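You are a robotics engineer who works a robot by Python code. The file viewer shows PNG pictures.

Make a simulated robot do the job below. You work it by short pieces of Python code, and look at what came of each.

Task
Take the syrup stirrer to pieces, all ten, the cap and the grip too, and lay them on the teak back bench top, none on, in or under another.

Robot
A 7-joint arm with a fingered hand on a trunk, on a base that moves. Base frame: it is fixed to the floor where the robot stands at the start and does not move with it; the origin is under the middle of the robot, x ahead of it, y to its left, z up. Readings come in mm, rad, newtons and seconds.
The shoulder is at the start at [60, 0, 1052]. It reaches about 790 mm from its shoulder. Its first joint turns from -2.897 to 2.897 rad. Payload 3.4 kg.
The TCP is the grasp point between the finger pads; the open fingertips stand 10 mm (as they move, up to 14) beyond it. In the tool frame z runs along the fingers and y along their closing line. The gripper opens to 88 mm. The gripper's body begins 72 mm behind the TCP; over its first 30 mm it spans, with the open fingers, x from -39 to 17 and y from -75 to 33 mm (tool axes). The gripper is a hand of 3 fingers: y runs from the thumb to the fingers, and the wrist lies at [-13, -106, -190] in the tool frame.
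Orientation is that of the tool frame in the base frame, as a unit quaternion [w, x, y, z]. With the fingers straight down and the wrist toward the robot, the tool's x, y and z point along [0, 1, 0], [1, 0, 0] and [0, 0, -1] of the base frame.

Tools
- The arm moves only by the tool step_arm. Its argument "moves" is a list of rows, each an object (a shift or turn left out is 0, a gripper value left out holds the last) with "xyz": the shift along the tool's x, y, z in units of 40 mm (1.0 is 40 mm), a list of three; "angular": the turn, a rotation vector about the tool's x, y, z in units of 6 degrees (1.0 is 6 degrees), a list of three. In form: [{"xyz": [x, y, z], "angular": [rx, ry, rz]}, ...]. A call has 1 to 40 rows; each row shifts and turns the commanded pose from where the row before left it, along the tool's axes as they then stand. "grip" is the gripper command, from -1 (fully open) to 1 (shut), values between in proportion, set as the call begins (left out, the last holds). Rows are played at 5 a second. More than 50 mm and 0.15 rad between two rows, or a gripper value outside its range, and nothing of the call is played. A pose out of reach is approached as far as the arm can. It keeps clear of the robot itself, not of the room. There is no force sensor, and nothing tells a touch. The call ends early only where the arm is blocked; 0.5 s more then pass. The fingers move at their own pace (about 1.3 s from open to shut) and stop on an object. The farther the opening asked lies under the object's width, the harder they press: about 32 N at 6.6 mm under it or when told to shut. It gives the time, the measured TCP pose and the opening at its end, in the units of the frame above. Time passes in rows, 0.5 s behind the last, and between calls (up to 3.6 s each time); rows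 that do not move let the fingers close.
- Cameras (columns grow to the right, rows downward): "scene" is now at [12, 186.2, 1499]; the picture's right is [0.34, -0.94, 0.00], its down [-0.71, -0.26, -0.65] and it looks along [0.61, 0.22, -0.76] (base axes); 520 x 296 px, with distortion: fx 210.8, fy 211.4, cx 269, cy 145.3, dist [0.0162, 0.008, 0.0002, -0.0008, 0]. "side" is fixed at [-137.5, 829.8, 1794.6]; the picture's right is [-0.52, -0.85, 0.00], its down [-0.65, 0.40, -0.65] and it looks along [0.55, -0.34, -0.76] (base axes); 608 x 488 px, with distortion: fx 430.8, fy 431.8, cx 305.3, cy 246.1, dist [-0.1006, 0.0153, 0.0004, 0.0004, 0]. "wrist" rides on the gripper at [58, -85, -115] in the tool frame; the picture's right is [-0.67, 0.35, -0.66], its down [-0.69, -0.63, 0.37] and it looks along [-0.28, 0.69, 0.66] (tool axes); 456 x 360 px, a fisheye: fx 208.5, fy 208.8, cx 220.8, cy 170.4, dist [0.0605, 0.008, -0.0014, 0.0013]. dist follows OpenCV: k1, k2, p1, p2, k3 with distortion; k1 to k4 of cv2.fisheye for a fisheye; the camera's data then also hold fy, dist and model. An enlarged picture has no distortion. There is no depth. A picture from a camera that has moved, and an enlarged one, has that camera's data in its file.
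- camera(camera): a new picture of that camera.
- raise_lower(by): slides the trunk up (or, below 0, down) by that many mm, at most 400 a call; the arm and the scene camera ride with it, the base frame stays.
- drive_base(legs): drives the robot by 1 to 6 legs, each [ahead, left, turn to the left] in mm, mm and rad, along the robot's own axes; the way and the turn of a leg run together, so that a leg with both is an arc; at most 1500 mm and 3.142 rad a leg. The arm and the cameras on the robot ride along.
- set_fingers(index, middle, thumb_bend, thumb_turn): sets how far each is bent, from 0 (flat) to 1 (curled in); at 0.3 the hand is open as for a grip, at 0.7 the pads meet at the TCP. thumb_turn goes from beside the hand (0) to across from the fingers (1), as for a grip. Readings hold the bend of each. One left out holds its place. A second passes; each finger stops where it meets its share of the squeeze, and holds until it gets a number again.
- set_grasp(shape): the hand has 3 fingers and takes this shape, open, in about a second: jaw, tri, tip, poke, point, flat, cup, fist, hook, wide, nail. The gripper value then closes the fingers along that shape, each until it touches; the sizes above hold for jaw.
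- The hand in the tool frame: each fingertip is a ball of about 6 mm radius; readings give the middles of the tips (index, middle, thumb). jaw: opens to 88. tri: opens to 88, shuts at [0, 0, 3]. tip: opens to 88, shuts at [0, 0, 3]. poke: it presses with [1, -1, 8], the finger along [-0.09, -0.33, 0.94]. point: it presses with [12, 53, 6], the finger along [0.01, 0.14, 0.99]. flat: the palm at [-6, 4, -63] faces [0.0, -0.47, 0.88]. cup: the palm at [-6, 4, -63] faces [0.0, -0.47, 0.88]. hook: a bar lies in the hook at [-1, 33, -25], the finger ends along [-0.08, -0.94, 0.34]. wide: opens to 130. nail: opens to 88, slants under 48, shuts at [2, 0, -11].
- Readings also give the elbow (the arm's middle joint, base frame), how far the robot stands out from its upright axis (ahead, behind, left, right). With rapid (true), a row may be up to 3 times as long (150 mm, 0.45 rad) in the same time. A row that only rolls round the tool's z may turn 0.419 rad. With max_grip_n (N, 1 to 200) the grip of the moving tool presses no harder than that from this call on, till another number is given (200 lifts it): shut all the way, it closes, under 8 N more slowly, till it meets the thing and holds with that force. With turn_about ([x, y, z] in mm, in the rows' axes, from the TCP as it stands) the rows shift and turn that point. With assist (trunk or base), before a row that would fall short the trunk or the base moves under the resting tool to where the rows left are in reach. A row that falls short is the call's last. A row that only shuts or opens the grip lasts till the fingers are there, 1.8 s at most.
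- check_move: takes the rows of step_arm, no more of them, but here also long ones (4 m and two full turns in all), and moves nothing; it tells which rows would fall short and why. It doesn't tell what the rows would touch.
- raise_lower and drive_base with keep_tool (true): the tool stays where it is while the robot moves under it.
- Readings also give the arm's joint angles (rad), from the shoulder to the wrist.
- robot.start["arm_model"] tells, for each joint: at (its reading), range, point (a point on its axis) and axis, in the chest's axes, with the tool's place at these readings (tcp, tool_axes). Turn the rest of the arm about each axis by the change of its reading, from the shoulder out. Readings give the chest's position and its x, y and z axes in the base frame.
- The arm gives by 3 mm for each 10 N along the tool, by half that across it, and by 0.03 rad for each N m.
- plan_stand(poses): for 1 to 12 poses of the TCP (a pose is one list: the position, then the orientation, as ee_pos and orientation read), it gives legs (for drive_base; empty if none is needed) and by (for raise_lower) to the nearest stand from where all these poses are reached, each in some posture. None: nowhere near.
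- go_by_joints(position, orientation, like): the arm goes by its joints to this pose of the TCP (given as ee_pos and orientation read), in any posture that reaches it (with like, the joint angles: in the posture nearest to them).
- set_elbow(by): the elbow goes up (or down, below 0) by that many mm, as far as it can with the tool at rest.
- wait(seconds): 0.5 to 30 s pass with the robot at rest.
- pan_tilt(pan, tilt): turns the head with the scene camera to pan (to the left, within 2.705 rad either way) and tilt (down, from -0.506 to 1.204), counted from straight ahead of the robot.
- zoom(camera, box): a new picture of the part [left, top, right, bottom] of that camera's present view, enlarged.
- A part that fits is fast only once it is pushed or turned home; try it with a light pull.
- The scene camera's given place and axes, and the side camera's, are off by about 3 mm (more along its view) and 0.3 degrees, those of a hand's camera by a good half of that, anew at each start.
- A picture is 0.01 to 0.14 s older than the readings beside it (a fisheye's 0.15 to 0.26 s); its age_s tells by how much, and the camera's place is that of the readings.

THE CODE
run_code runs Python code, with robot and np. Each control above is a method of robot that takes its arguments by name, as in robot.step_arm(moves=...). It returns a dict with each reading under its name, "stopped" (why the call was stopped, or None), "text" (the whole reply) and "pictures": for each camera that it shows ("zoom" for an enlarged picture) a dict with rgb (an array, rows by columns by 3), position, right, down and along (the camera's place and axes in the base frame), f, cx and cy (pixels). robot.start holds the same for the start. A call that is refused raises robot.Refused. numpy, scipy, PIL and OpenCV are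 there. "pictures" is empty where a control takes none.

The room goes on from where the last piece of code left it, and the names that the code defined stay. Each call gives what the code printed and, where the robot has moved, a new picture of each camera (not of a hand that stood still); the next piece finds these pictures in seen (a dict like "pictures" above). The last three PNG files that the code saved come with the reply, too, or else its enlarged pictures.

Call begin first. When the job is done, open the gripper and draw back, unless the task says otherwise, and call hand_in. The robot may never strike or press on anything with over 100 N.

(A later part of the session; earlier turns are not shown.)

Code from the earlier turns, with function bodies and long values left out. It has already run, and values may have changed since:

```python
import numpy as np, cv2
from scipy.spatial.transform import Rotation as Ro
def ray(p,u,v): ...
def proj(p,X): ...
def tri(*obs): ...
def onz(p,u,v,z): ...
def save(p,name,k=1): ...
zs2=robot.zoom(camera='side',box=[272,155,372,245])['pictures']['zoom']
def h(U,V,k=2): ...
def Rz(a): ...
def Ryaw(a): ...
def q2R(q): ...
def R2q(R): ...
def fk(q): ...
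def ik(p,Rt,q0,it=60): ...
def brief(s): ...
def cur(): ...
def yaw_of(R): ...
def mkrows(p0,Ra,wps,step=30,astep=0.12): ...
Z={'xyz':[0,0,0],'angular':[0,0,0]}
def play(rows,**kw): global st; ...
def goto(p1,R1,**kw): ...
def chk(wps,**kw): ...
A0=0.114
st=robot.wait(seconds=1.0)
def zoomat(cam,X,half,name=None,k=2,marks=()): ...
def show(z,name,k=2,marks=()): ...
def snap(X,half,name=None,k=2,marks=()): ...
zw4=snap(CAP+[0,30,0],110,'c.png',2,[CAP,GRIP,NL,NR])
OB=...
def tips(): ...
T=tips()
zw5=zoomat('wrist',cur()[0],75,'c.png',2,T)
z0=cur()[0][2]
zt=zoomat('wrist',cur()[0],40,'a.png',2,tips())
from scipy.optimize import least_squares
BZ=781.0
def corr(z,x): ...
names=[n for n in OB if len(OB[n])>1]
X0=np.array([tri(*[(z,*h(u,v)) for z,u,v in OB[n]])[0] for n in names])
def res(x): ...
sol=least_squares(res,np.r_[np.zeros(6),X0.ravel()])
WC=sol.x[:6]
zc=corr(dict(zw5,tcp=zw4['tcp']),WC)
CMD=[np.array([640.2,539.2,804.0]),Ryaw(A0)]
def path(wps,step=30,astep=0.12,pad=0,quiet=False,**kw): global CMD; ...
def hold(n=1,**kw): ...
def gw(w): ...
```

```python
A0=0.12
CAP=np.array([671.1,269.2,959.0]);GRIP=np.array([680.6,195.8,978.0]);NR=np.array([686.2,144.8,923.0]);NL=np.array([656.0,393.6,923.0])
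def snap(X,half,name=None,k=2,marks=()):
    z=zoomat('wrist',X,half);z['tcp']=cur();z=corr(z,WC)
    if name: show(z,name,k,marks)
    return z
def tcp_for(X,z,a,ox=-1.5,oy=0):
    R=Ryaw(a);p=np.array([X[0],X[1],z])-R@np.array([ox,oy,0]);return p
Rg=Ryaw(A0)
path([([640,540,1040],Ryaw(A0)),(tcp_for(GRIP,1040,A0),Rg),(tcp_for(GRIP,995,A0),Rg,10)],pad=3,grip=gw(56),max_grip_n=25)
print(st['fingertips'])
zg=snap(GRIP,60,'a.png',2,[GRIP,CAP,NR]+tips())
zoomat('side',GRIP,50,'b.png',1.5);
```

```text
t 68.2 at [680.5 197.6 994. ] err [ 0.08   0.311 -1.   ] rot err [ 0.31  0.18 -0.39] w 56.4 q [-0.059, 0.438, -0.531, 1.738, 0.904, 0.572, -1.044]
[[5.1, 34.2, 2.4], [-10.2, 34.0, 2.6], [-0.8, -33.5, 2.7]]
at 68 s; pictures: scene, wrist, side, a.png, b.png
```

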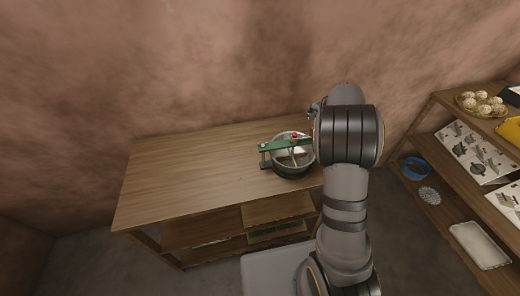

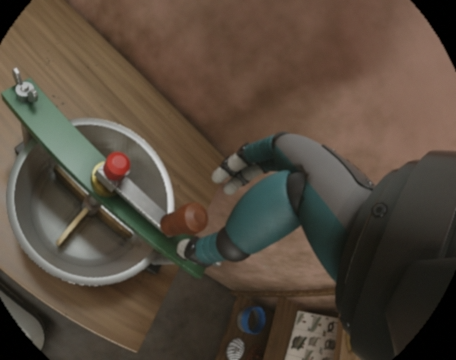

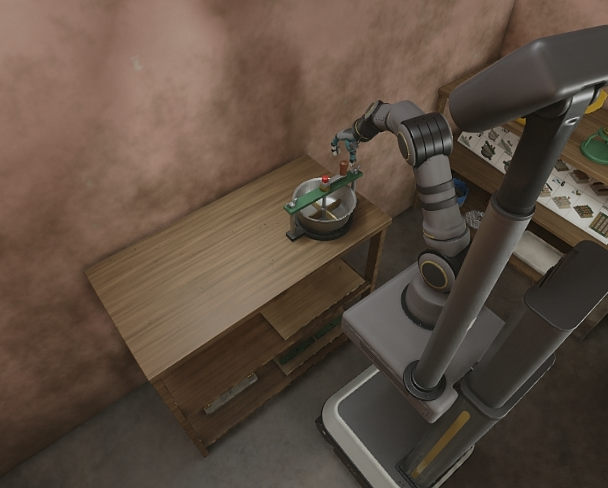

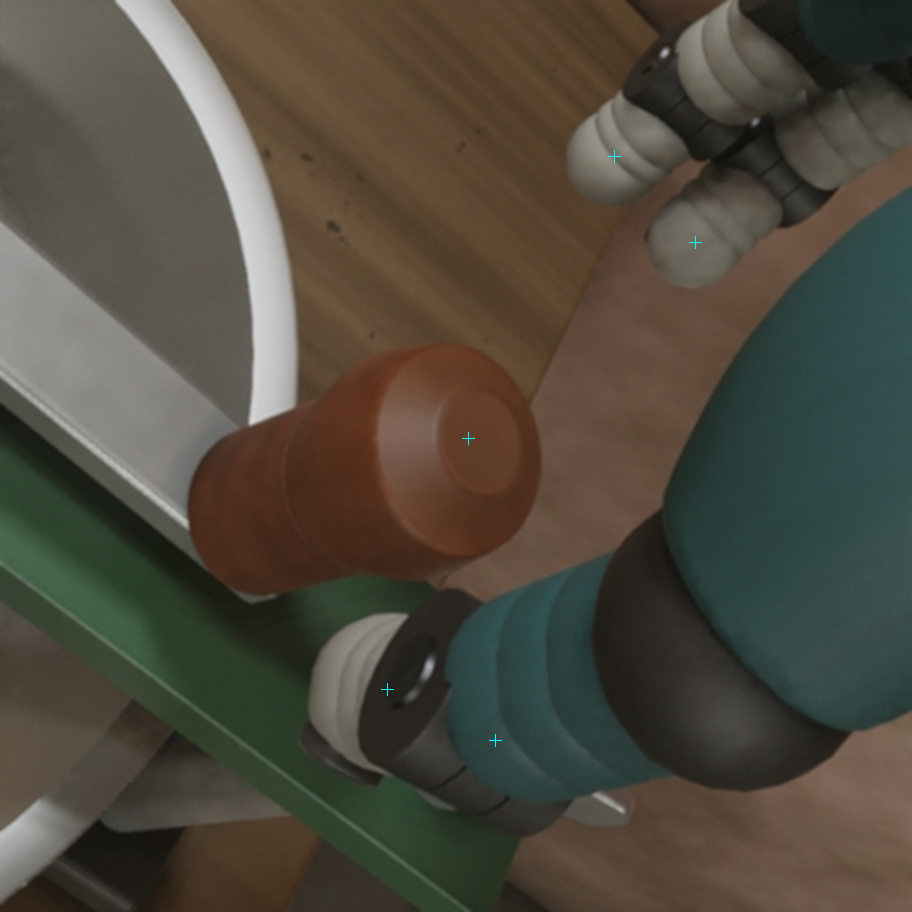

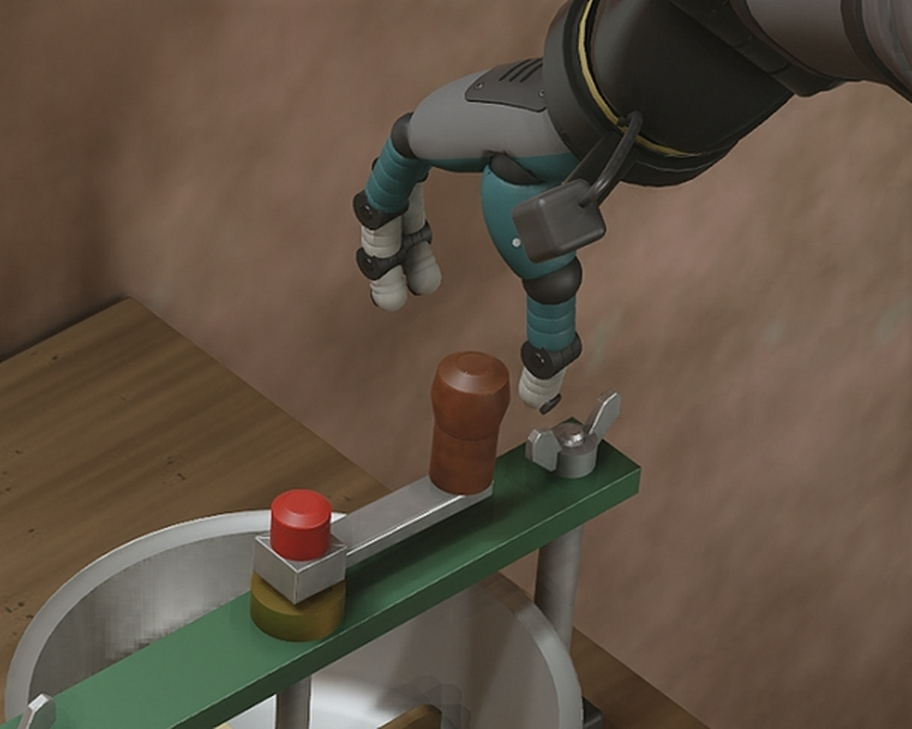

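```python
GRIP=np.array([680.9,195.2,978.3])
goto(tcp_for(GRIP,964,A0),Rg,step=8,pad=2)
hold(1,grip=1,max_grip_n=20)
hold(2)
zg=snap(GRIP,75,'a.png',1.5,[GRIP,CAP,NR])
goto(CMD[0]+[0,0,6],Rg,step=2,pad=2)
print(st['fingertips'])
zg=snap(GRIP,75,'b.png',1.5,[GRIP,CAP,NR])
zoomat('side',GRIP+[0,20,-20],50,'c.png',1.5);
```

```text
t 69.6 at [681.  197.  962.5] err [ 0.28   0.311 -1.5  ] rot err [ 0.31  0.18 -0.39] w 56.4 q [0.002, 0.487, -0.459, 1.766, 1.005, 0.508, -1.157]
t 72.0 at [681.1 197.4 962. ] err [ 0.38   0.711 -2.   ] w 13.8 tips [[4.8, 12.4, 2.3], [-10.8, 12.6, 3.2], [1.6, -14.7, 2.2]] None
t 72.4 at [681.1 197.4 962.1] err [ 0.38   0.711 -1.9  ] w 13.7 tips [[4.8, 12.4, 2.3], [-10.8, 12.6, 3.2], [1.6, -14.7, 2.2]] None
t 73.7 at [682.1 197.7 967.6] err [ 1.38   1.011 -2.4  ] rot err [ 0.15  0.17 -0.39] w 13.0 q [-0.009, 0.48, -0.469, 1.761, 0.986, 0.518, -1.134]
[[4.8, 12.4, 2.3], [-10.2, 10.7, 2.0], [1.6, -14.7, 2.2]]
at 74 s; pictures: scene, wrist, side, a.png, b.png, c.png
```

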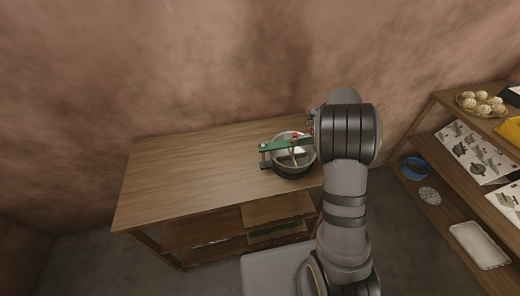

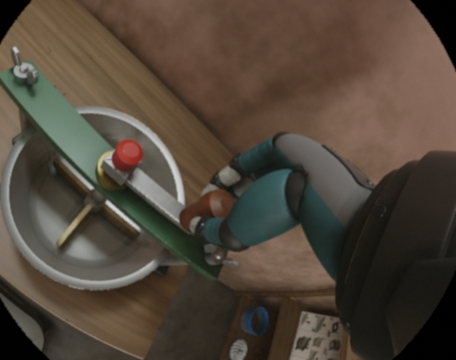

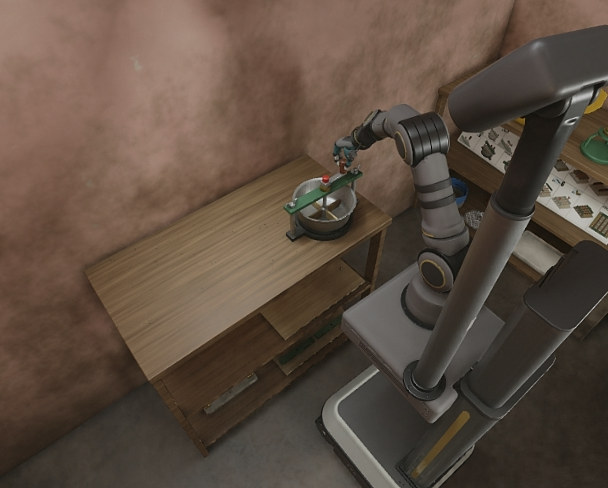

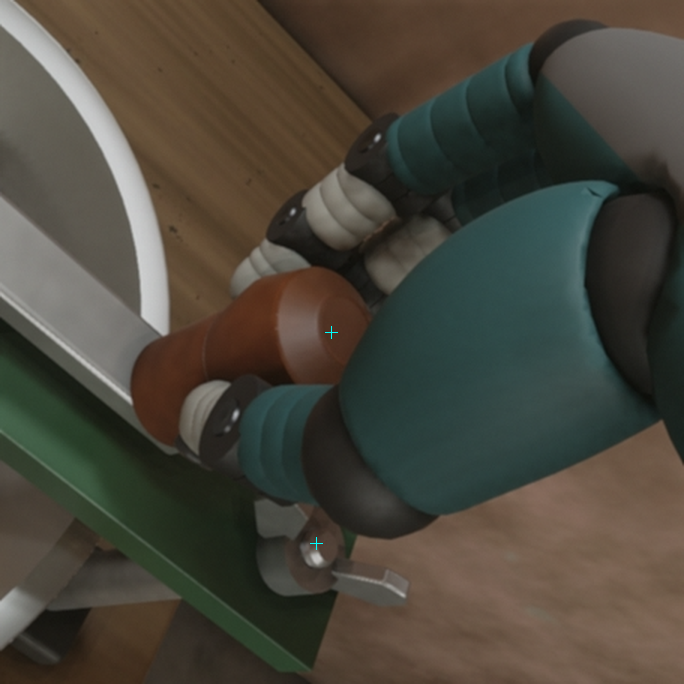

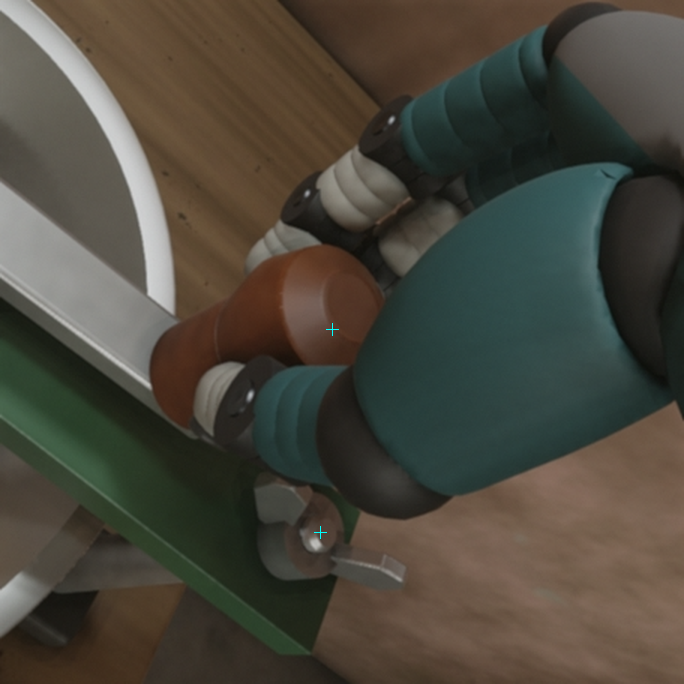

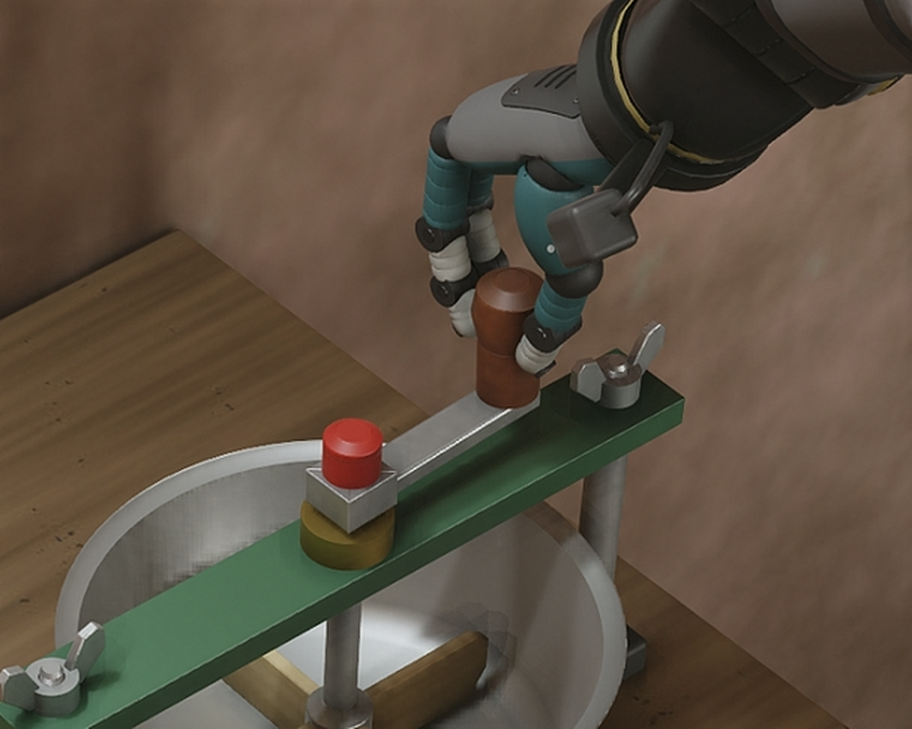

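```python
def sidecmp(name='a.png',ref=None,box=[272,155,372,245],crop=None):
    z=robot.zoom(camera='side',box=box)['pictures']['zoom']
    ref=ref or zs2
    a=ref['rgb'];b=z['rgb']
    if crop: a=a[crop[1]:crop[3],crop[0]:crop[2]];b=b[crop[1]:crop[3],crop[0]:crop[2]]
    m=((a.astype(int)+b)//2).astype(np.uint8)
    im=np.hstack([a,b,m]);k=1500/im.shape[1]
    save(im,name,k);return z
z=sidecmp(crop=(270,0,480,230))
zoomat('wrist',(CAP+GRIP)/2-[0,0,30],60,'b.png',2);
```

```text
at 74 s; pictures: a.png, b.png
```

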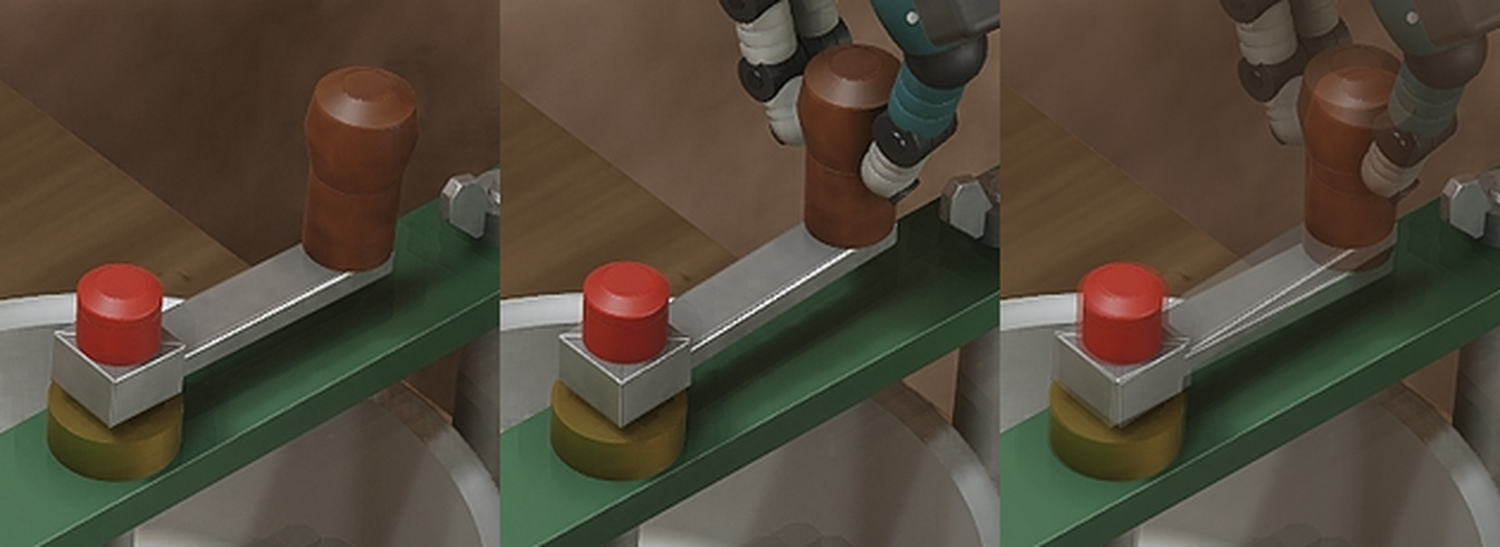

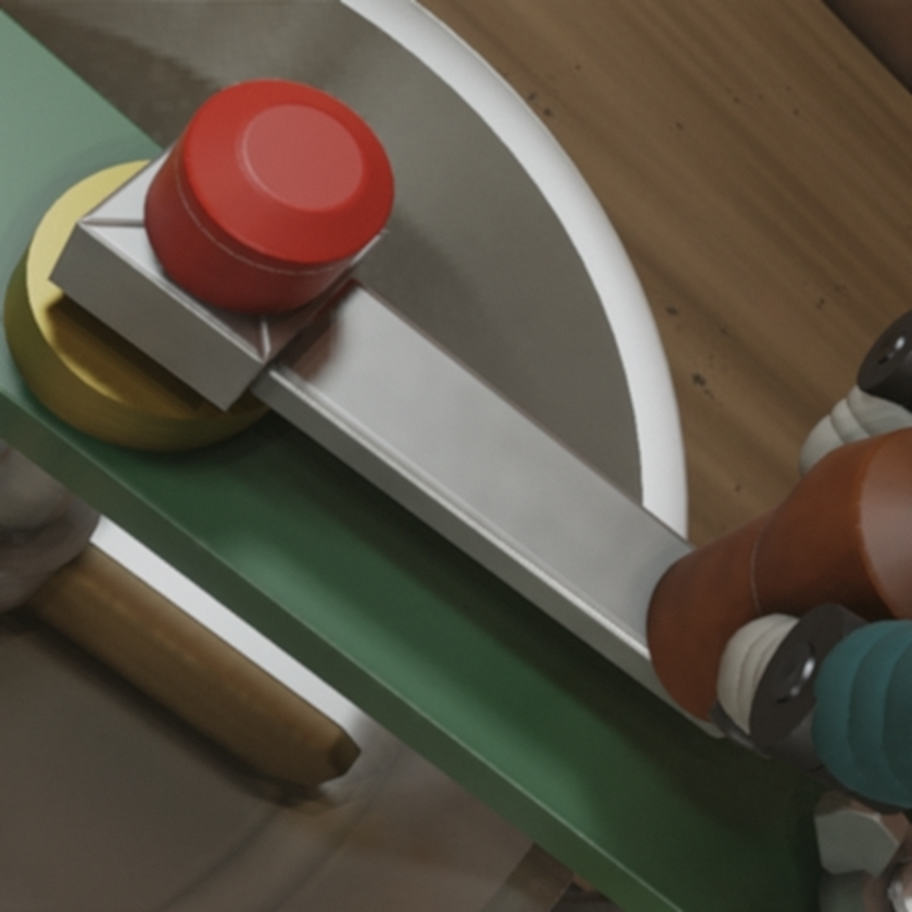

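```python
goto(CMD[0]+[0,0,5],Rg,step=1.7,pad=2)
print(st['fingertips'])
z=sidecmp(crop=(270,0,480,230))
z=sidecmp('b.png')
```

```text
t 75.1 at [683.1 198.9 972.3] err [ 2.38   2.211 -2.7  ] rot err [ 0.15  0.17 -0.39] w 12.9 q [-0.017, 0.473, -0.478, 1.754, 0.967, 0.527, -1.114]
[[6.6, 13.1, 2.8], [-10.2, 10.7, 2.0], [1.6, -14.7, 2.2]]
at 75 s; pictures: scene, wrist, side, a.png, b.png
```

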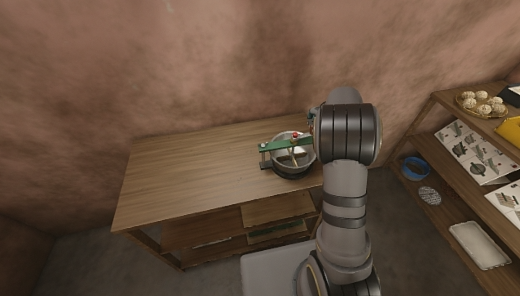

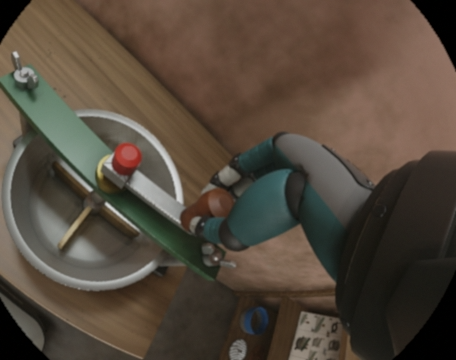

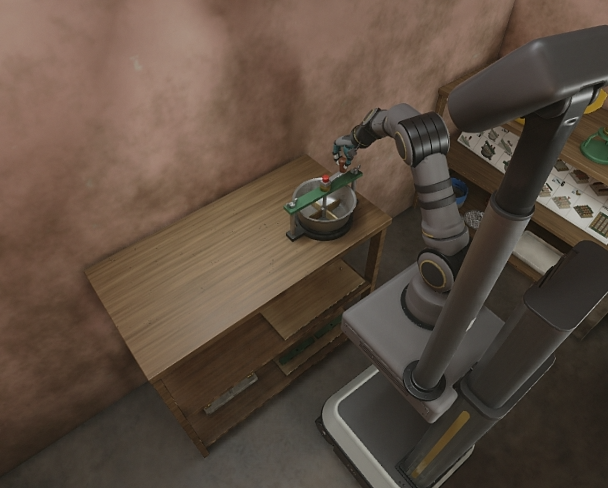

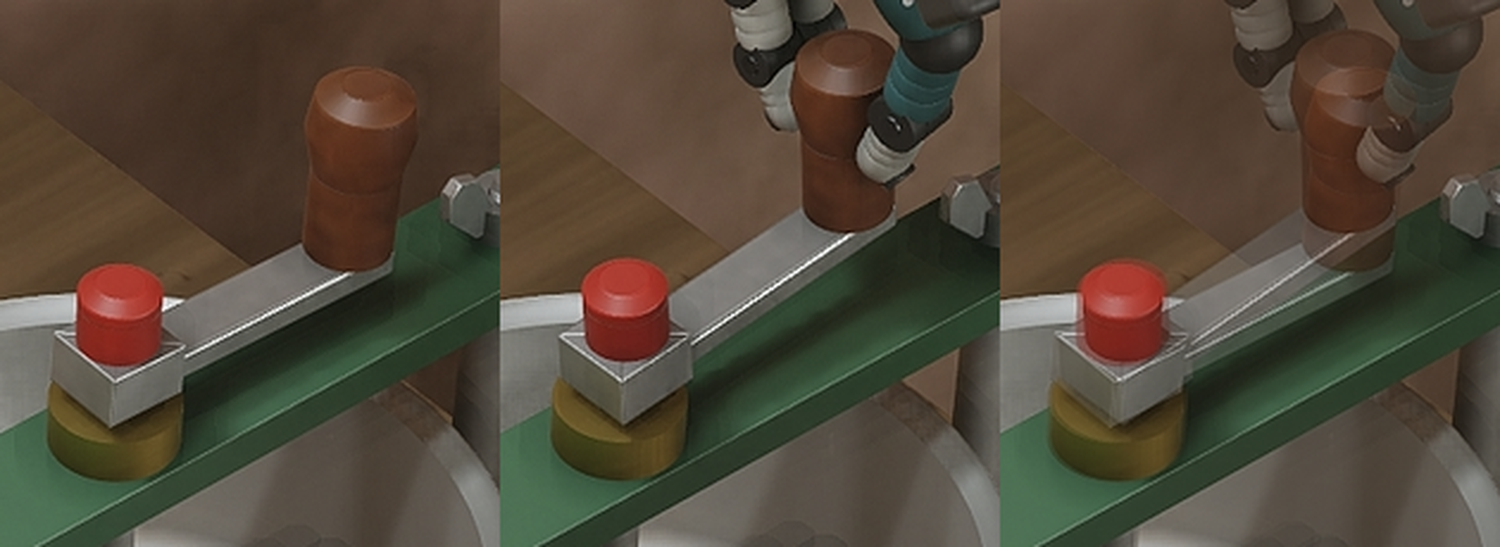

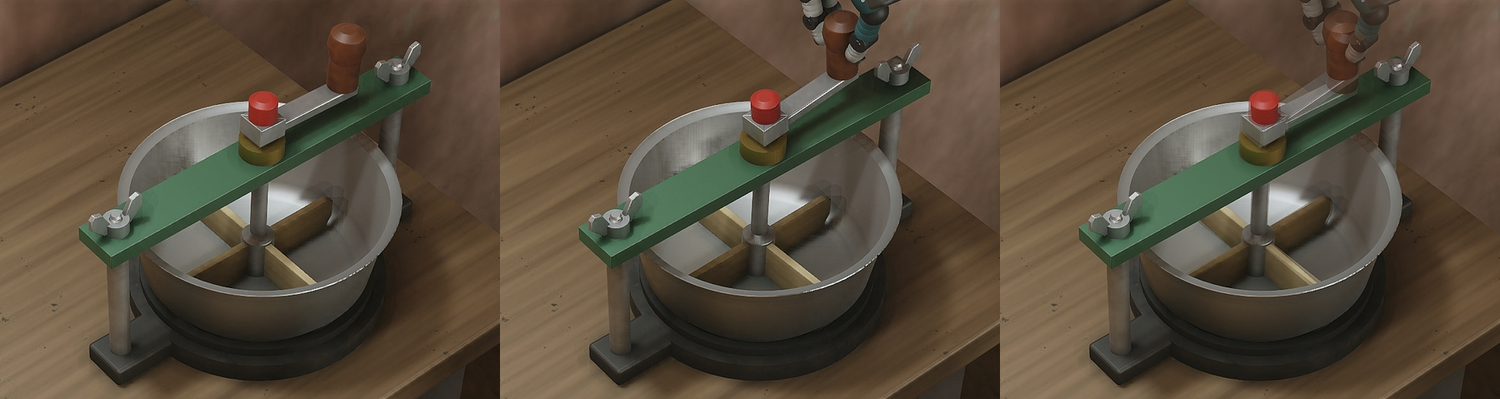

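```python
z=sidecmp('a.png',crop=(240,220,420,360))
def rot_about(axis,ang): return Ro.from_rotvec(np.array(axis,float)*ang).as_matrix()
EX=np.array([np.cos(A0),np.sin(A0),0]);EY=np.array([-np.sin(A0),np.cos(A0),0])
Rt=rot_about(EX,-np.radians(4))@Rg
print(Rt[:,2])
goto(CMD[0]+[0,0,3]+EY*1.5,Rt,step=1.2,pad=2)
print(st['fingertips'])
z=sidecmp('b.png',crop=(270,0,480,230))
z=sidecmp('c.png')
```

```text
[ 0.008 -0.069 -0.998]
t 76.2 at [681.2 199.3 974.8] err [ 0.659  1.122 -3.2  ] rot err [ 0.26  0.09 -0.14] w 12.9 q [-0.079, 0.452, -0.508, 1.778, 0.902, 0.466, -1.075]
[[6.6, 13.1, 2.8], [-10.2, 10.7, 2.0], [1.6, -14.7, 2.2]]
at 76 s; pictures: scene, wrist, side, a.png, b.png, c.png
```

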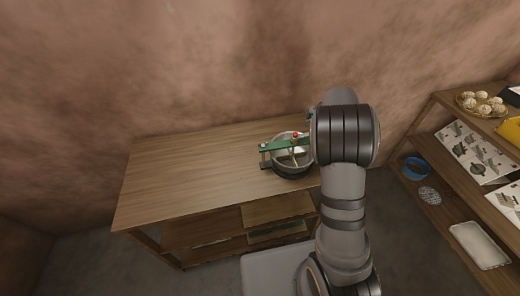

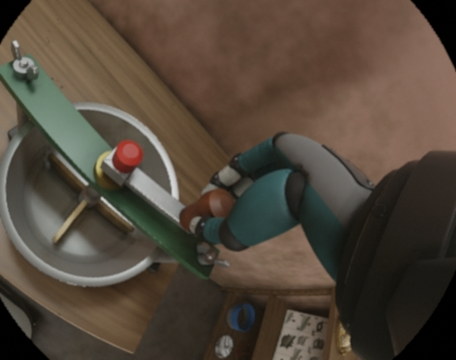

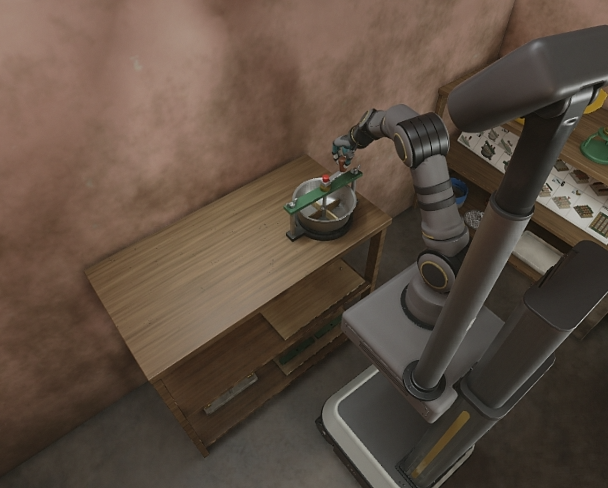

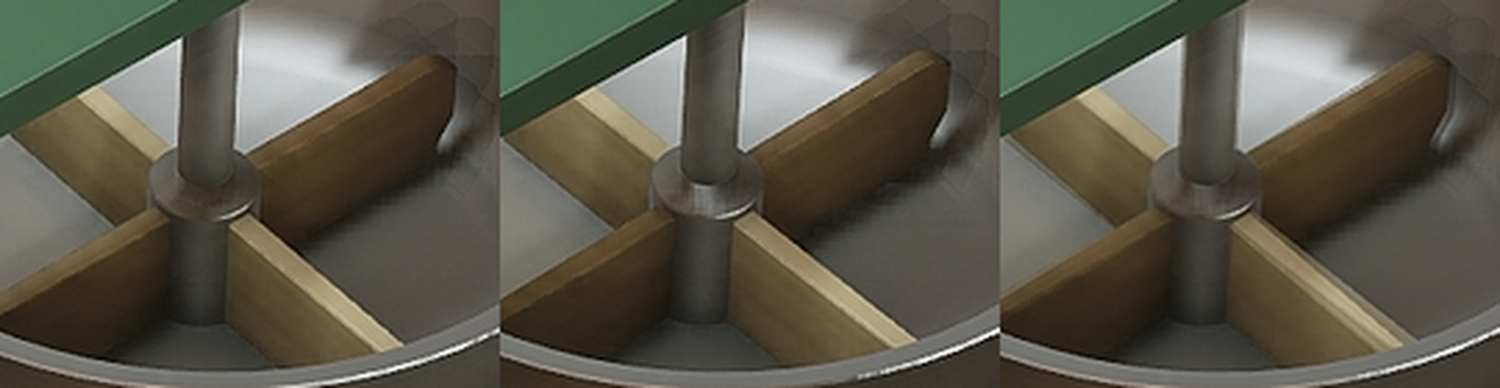

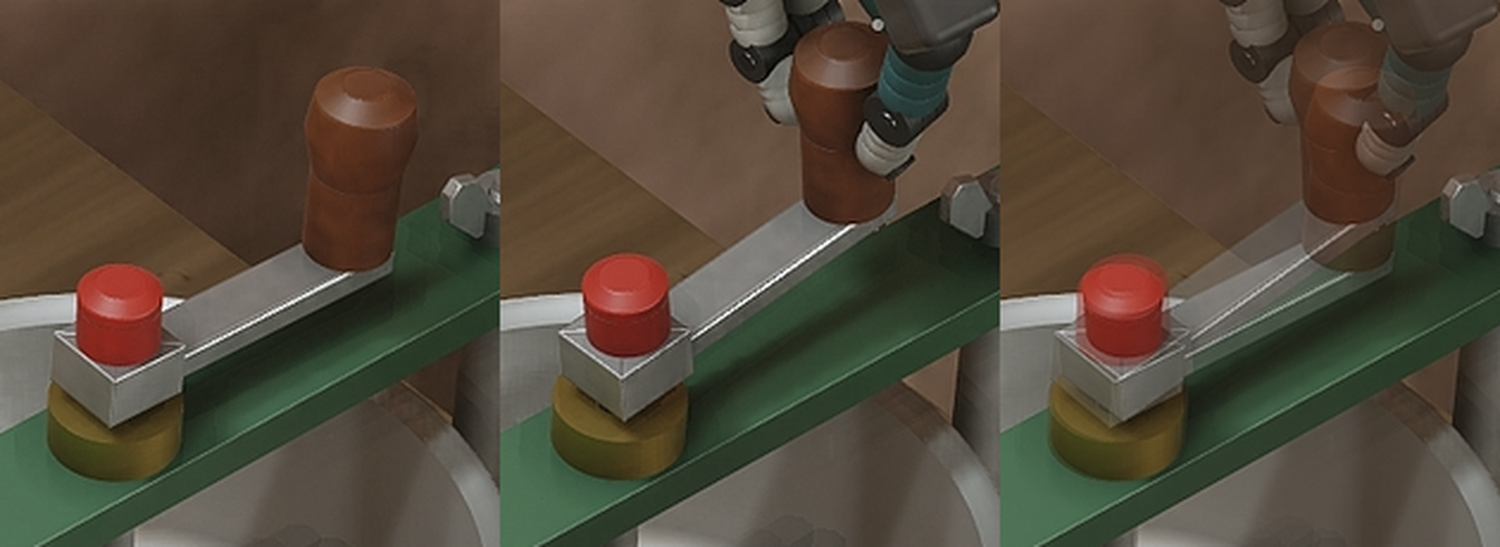

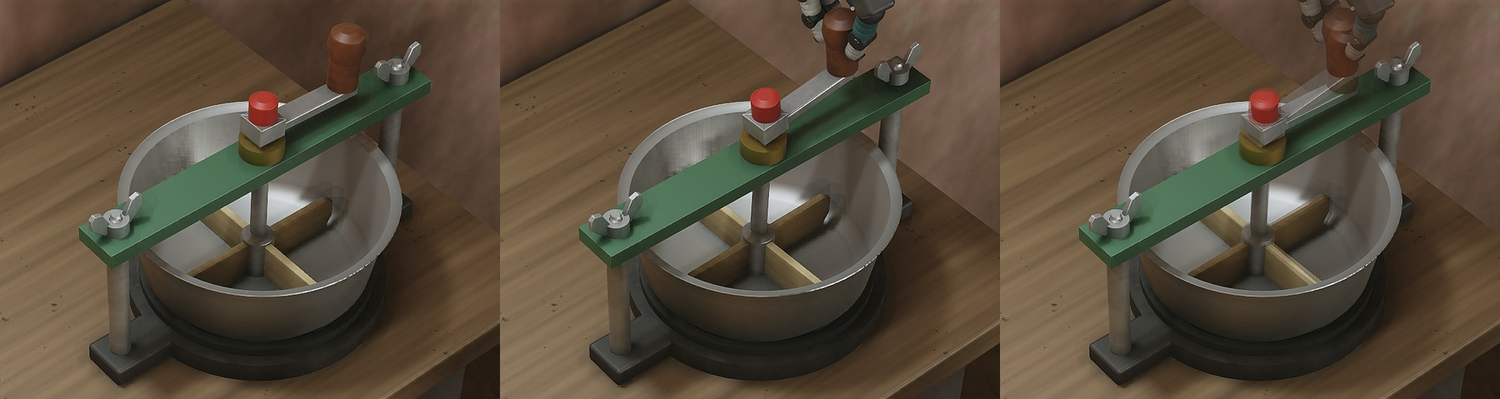

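```python
goto(tcp_for(GRIP,964.5,A0),Rg,step=2,pad=2)
hold(1,grip=gw(45));hold(2)
z=sidecmp('a.png',crop=(270,0,480,230))
zg2=snap(GRIP+[0,20,-30],70,'b.png',2,[GRIP,CAP,NR])
```

```text
t 78.1 at [683.5 196.5 963.6] err [ 2.78  -0.189 -0.9  ] rot err [ 0.31  0.18 -0.23] w 12.6 q [0.01, 0.489, -0.45, 1.758, 0.995, 0.513, -1.15]
t 79.6 at [682.  195.8 963.9] err [ 1.28  -0.889 -0.6  ] w 44.0 tips [[4.2, 28.6, 3.0], [-9.9, 28.0, 4.2], [0.0, -28.9, 1.4]] None
t 80.0 at [682.  195.8 963.9] err [ 1.28  -0.889 -0.6  ] w 44.0 tips [[4.2, 28.6, 3.0], [-9.9, 28.0, 4.2], [0.0, -28.9, 1.4]] None
at 80 s; pictures: scene, wrist, side, a.png, b.png
```

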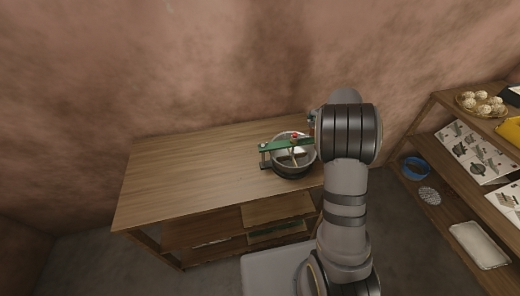

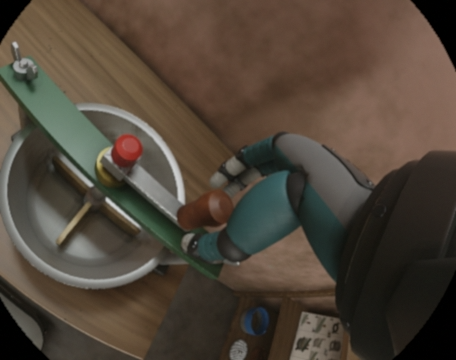

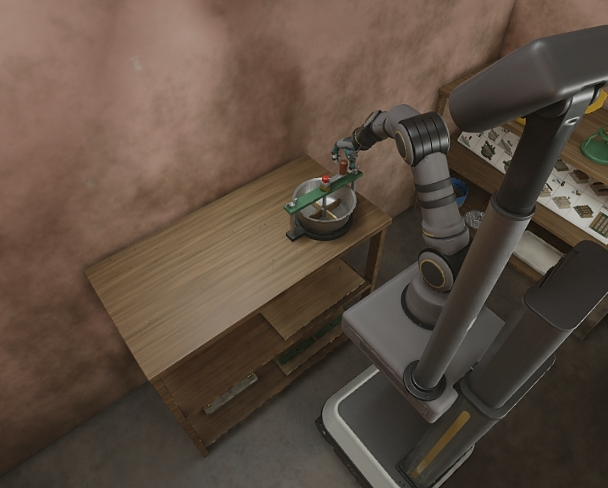

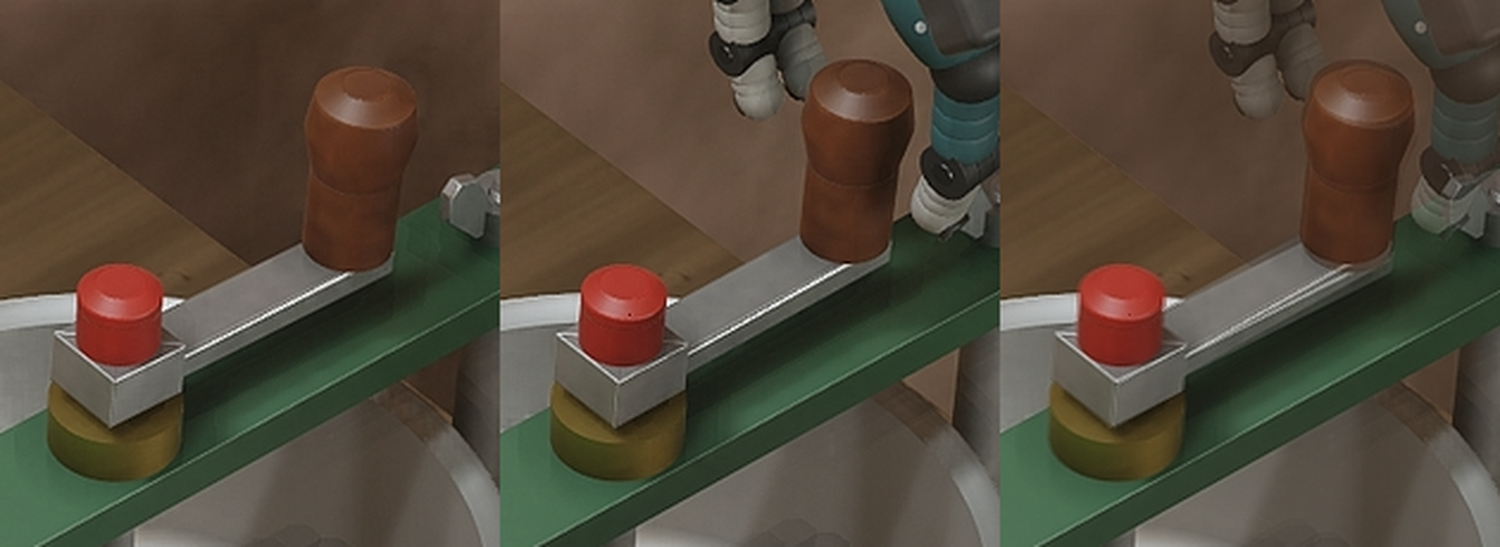

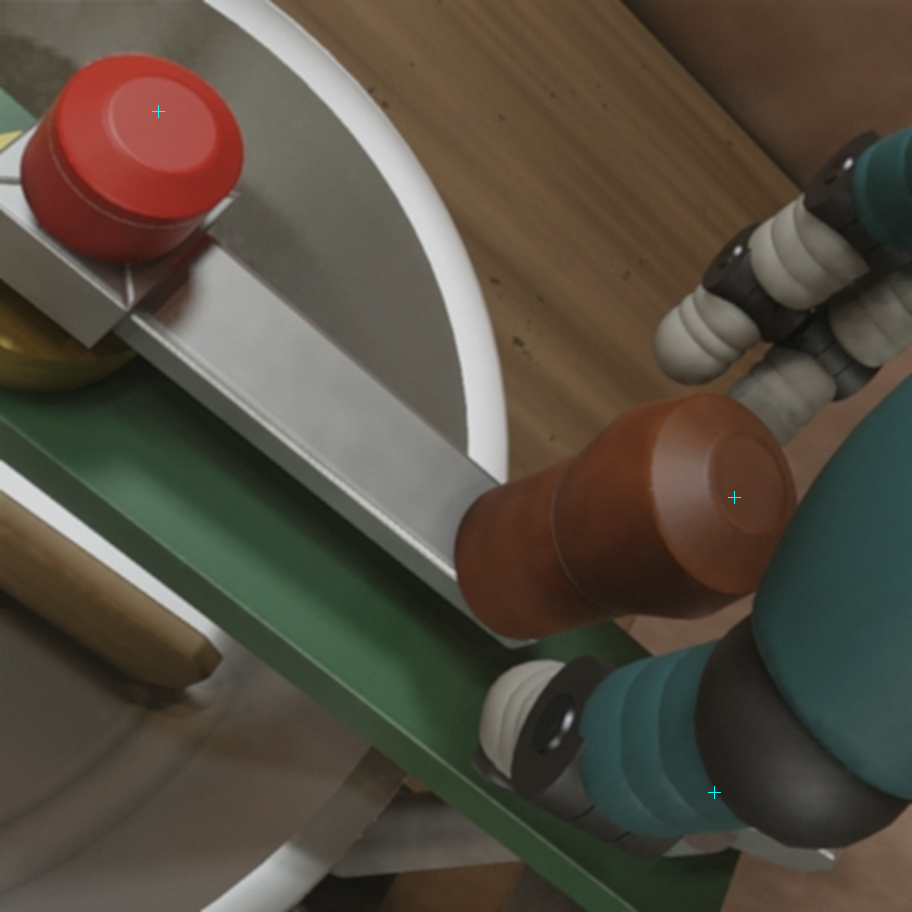

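```python
goto(tcp_for(GRIP,960,A0,ox=-2.0)-EY*0.8,Rg,step=2,pad=1)
hold(1,grip=1,max_grip_n=4);hold(3)
z=sidecmp('a.png',crop=(270,0,480,230))
p0=CMD[0].copy()
wps=[]
for i in range(1,7):
    a=A0+(0.12 if i%2 else -0.12)
    wps.append((p0+np.array([0,0,1.3*i])-EY*0.12*i,Ryaw(a)))
wps.append((p0+np.array([0,0,8])-EY*0.8,Rg))
path(wps,astep=0.125,pad=2)
print(st['fingertips'])
z=sidecmp('b.png',crop=(270,0,480,230))
zg2=snap(GRIP+[0,20,-30],70,'c.png',1.5)
```

```text
t 81.1 at [682.2 194.7 961.1] err [ 1.444 -1.691  1.1  ] rot err [ 0.15  0.17 -0.07] w 44.0 q [0.021, 0.494, -0.442, 1.763, 1.007, 0.506, -1.169]
t 82.9 at [682.2 194.8 960.6] err [ 1.444 -1.591  0.6  ] w 14.8 tips [[4.6, 12.0, 4.3], [-9.4, 9.9, 3.9], [-0.2, -17.7, 2.5]] None
t 83.6 at [682.2 194.8 960.6] err [ 1.444 -1.591  0.6  ] w 14.7 tips [[4.6, 12.0, 4.3], [-9.4, 9.9, 3.9], [-0.2, -17.7, 2.5]] None
t 86.6 at [681.9 194.8 967.4] err [ 1.048 -0.797 -0.6  ] rot err [-0.01  0.16 -0.23] w 12.7 q [0.014, 0.478, -0.447, 1.761, 0.979, 0.51, -1.141]
[[6.1, 12.3, 4.4], [-8.9, 8.4, 4.0], [0.7, -17.4, 2.0]]
at 87 s; pictures: scene, wrist, side, a.png, b.png, c.png
```

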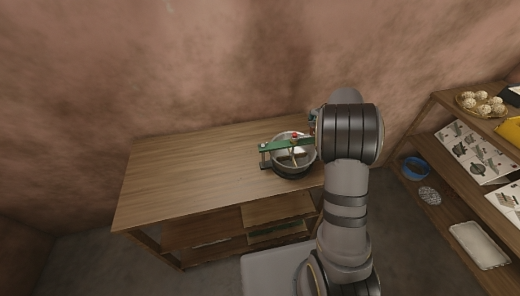

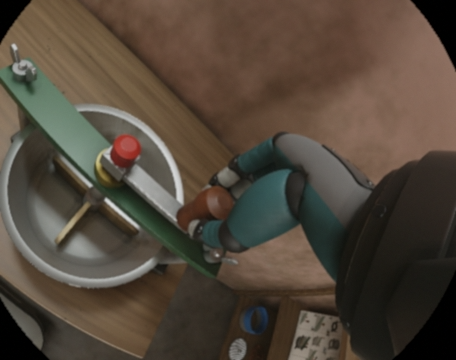

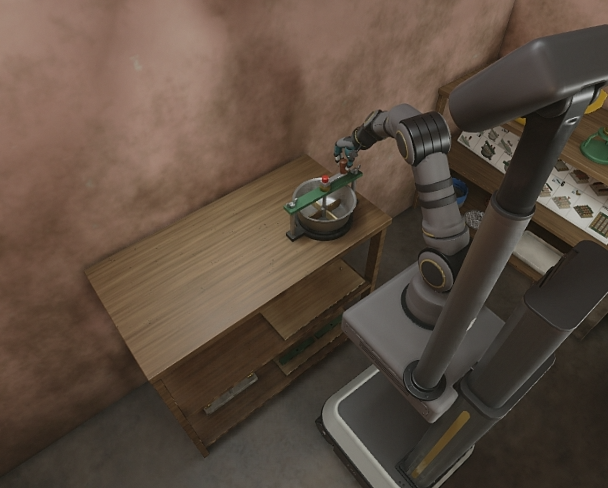

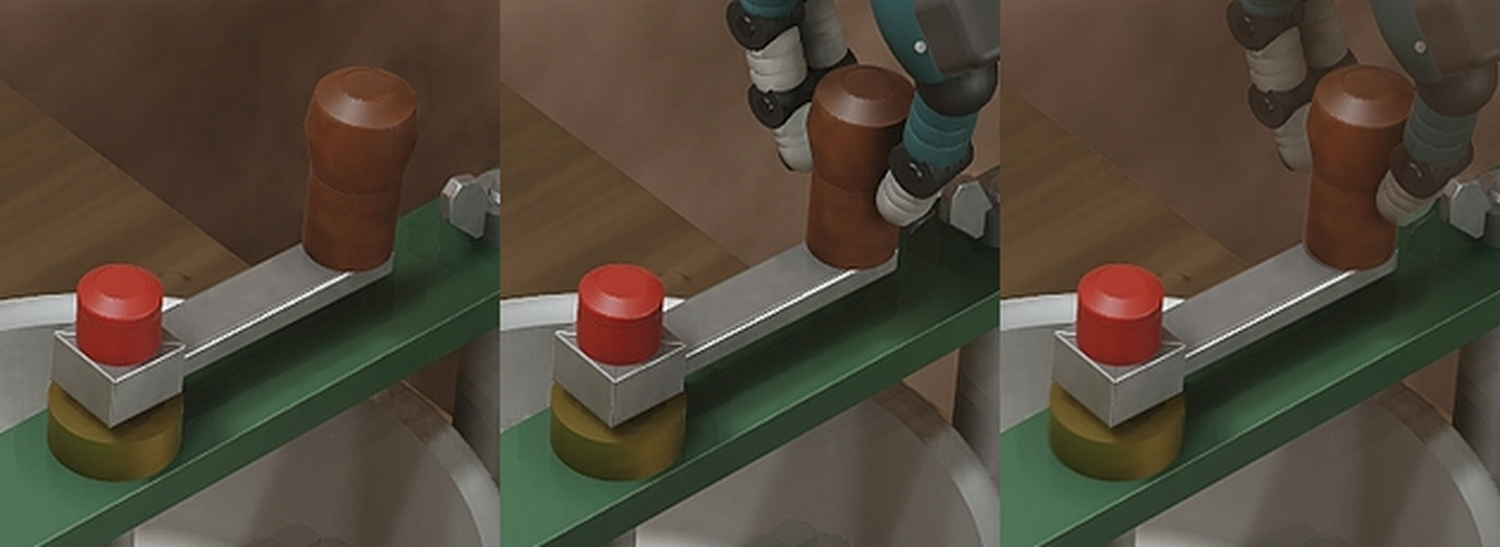

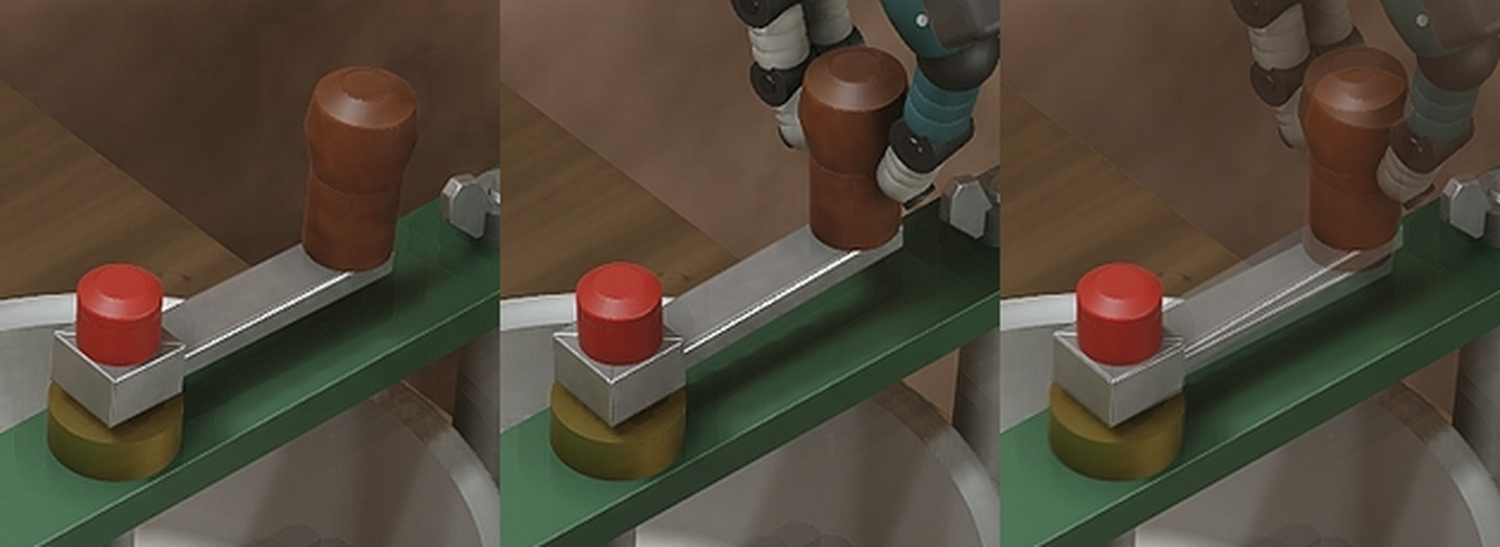

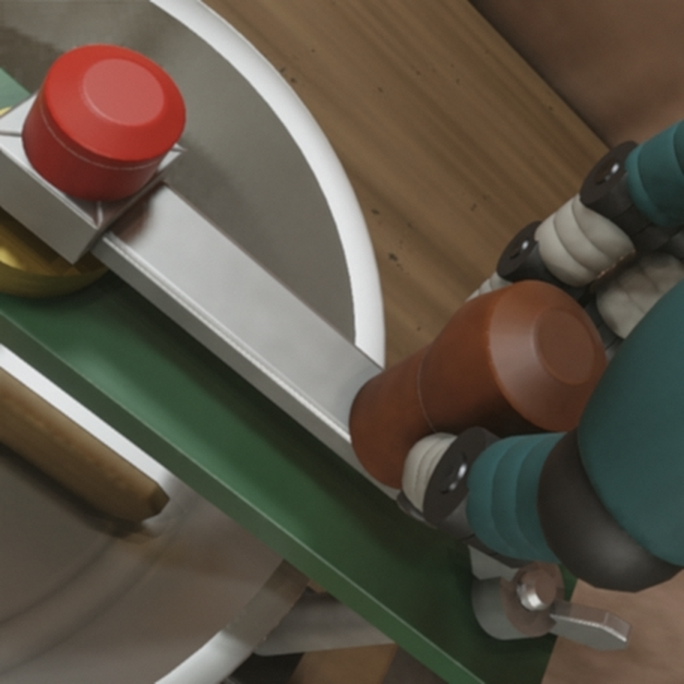

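```python
def centre3(t):
    P=np.array(t)[:,:2];A=2*(P[1:]-P[0]);b=(P[1:]**2).sum(1)-(P[0]**2).sum()
    c=np.linalg.solve(A,b);return c,np.linalg.norm(P[0]-c)
c,rad=centre3(st['fingertips']);print(c,rad)
def twist(c,angles,dz=0,shift=np.zeros(3),astep=0.14,**kw):
    p,R=CMD[0].copy(),CMD[1].copy();C=p+R@np.array([c[0],c[1],0])
    seq=[];a=0
    for b in angles:
        n=max(1,int(np.ceil(abs(b-a)/astep)));seq+=list(np.linspace(a,b,n+1)[1:]);a=b
    wps=[]
    for i,a in enumerate(seq):
        f=(i+1)/len(seq);Rn=Rz(a)@R
        wps.append((C+f*(np.array([0,0,dz])+shift)-Rn@np.array([c[0],c[1],0]),Rn))
    return path(wps,astep=0.149,**kw)
twist(c,[0.5,-0.5,0.5,-0.5,0],dz=0,pad=2)
print(st['fingertips'])
z=sidecmp('b.png',crop=(270,0,480,230))
zg2=snap(GRIP+[0,20,-30],70,'c.png',1.5)
```

```text
[ 1.882 -2.274] 15.172086540394492
t 93.7 at [680.1 192.4 967.9] err [-0.752 -3.197 -0.1  ] rot err [-0.01  0.16 -0.23] w 13.1 q [0.079, 0.466, -0.374, 1.759, 0.925, 0.494, -1.114]
[[5.1, 12.2, 4.0], [-9.7, 5.6, 2.4], [0.3, -15.9, 2.0]]
at 94 s; pictures: scene, wrist, side, b.png, c.png
```

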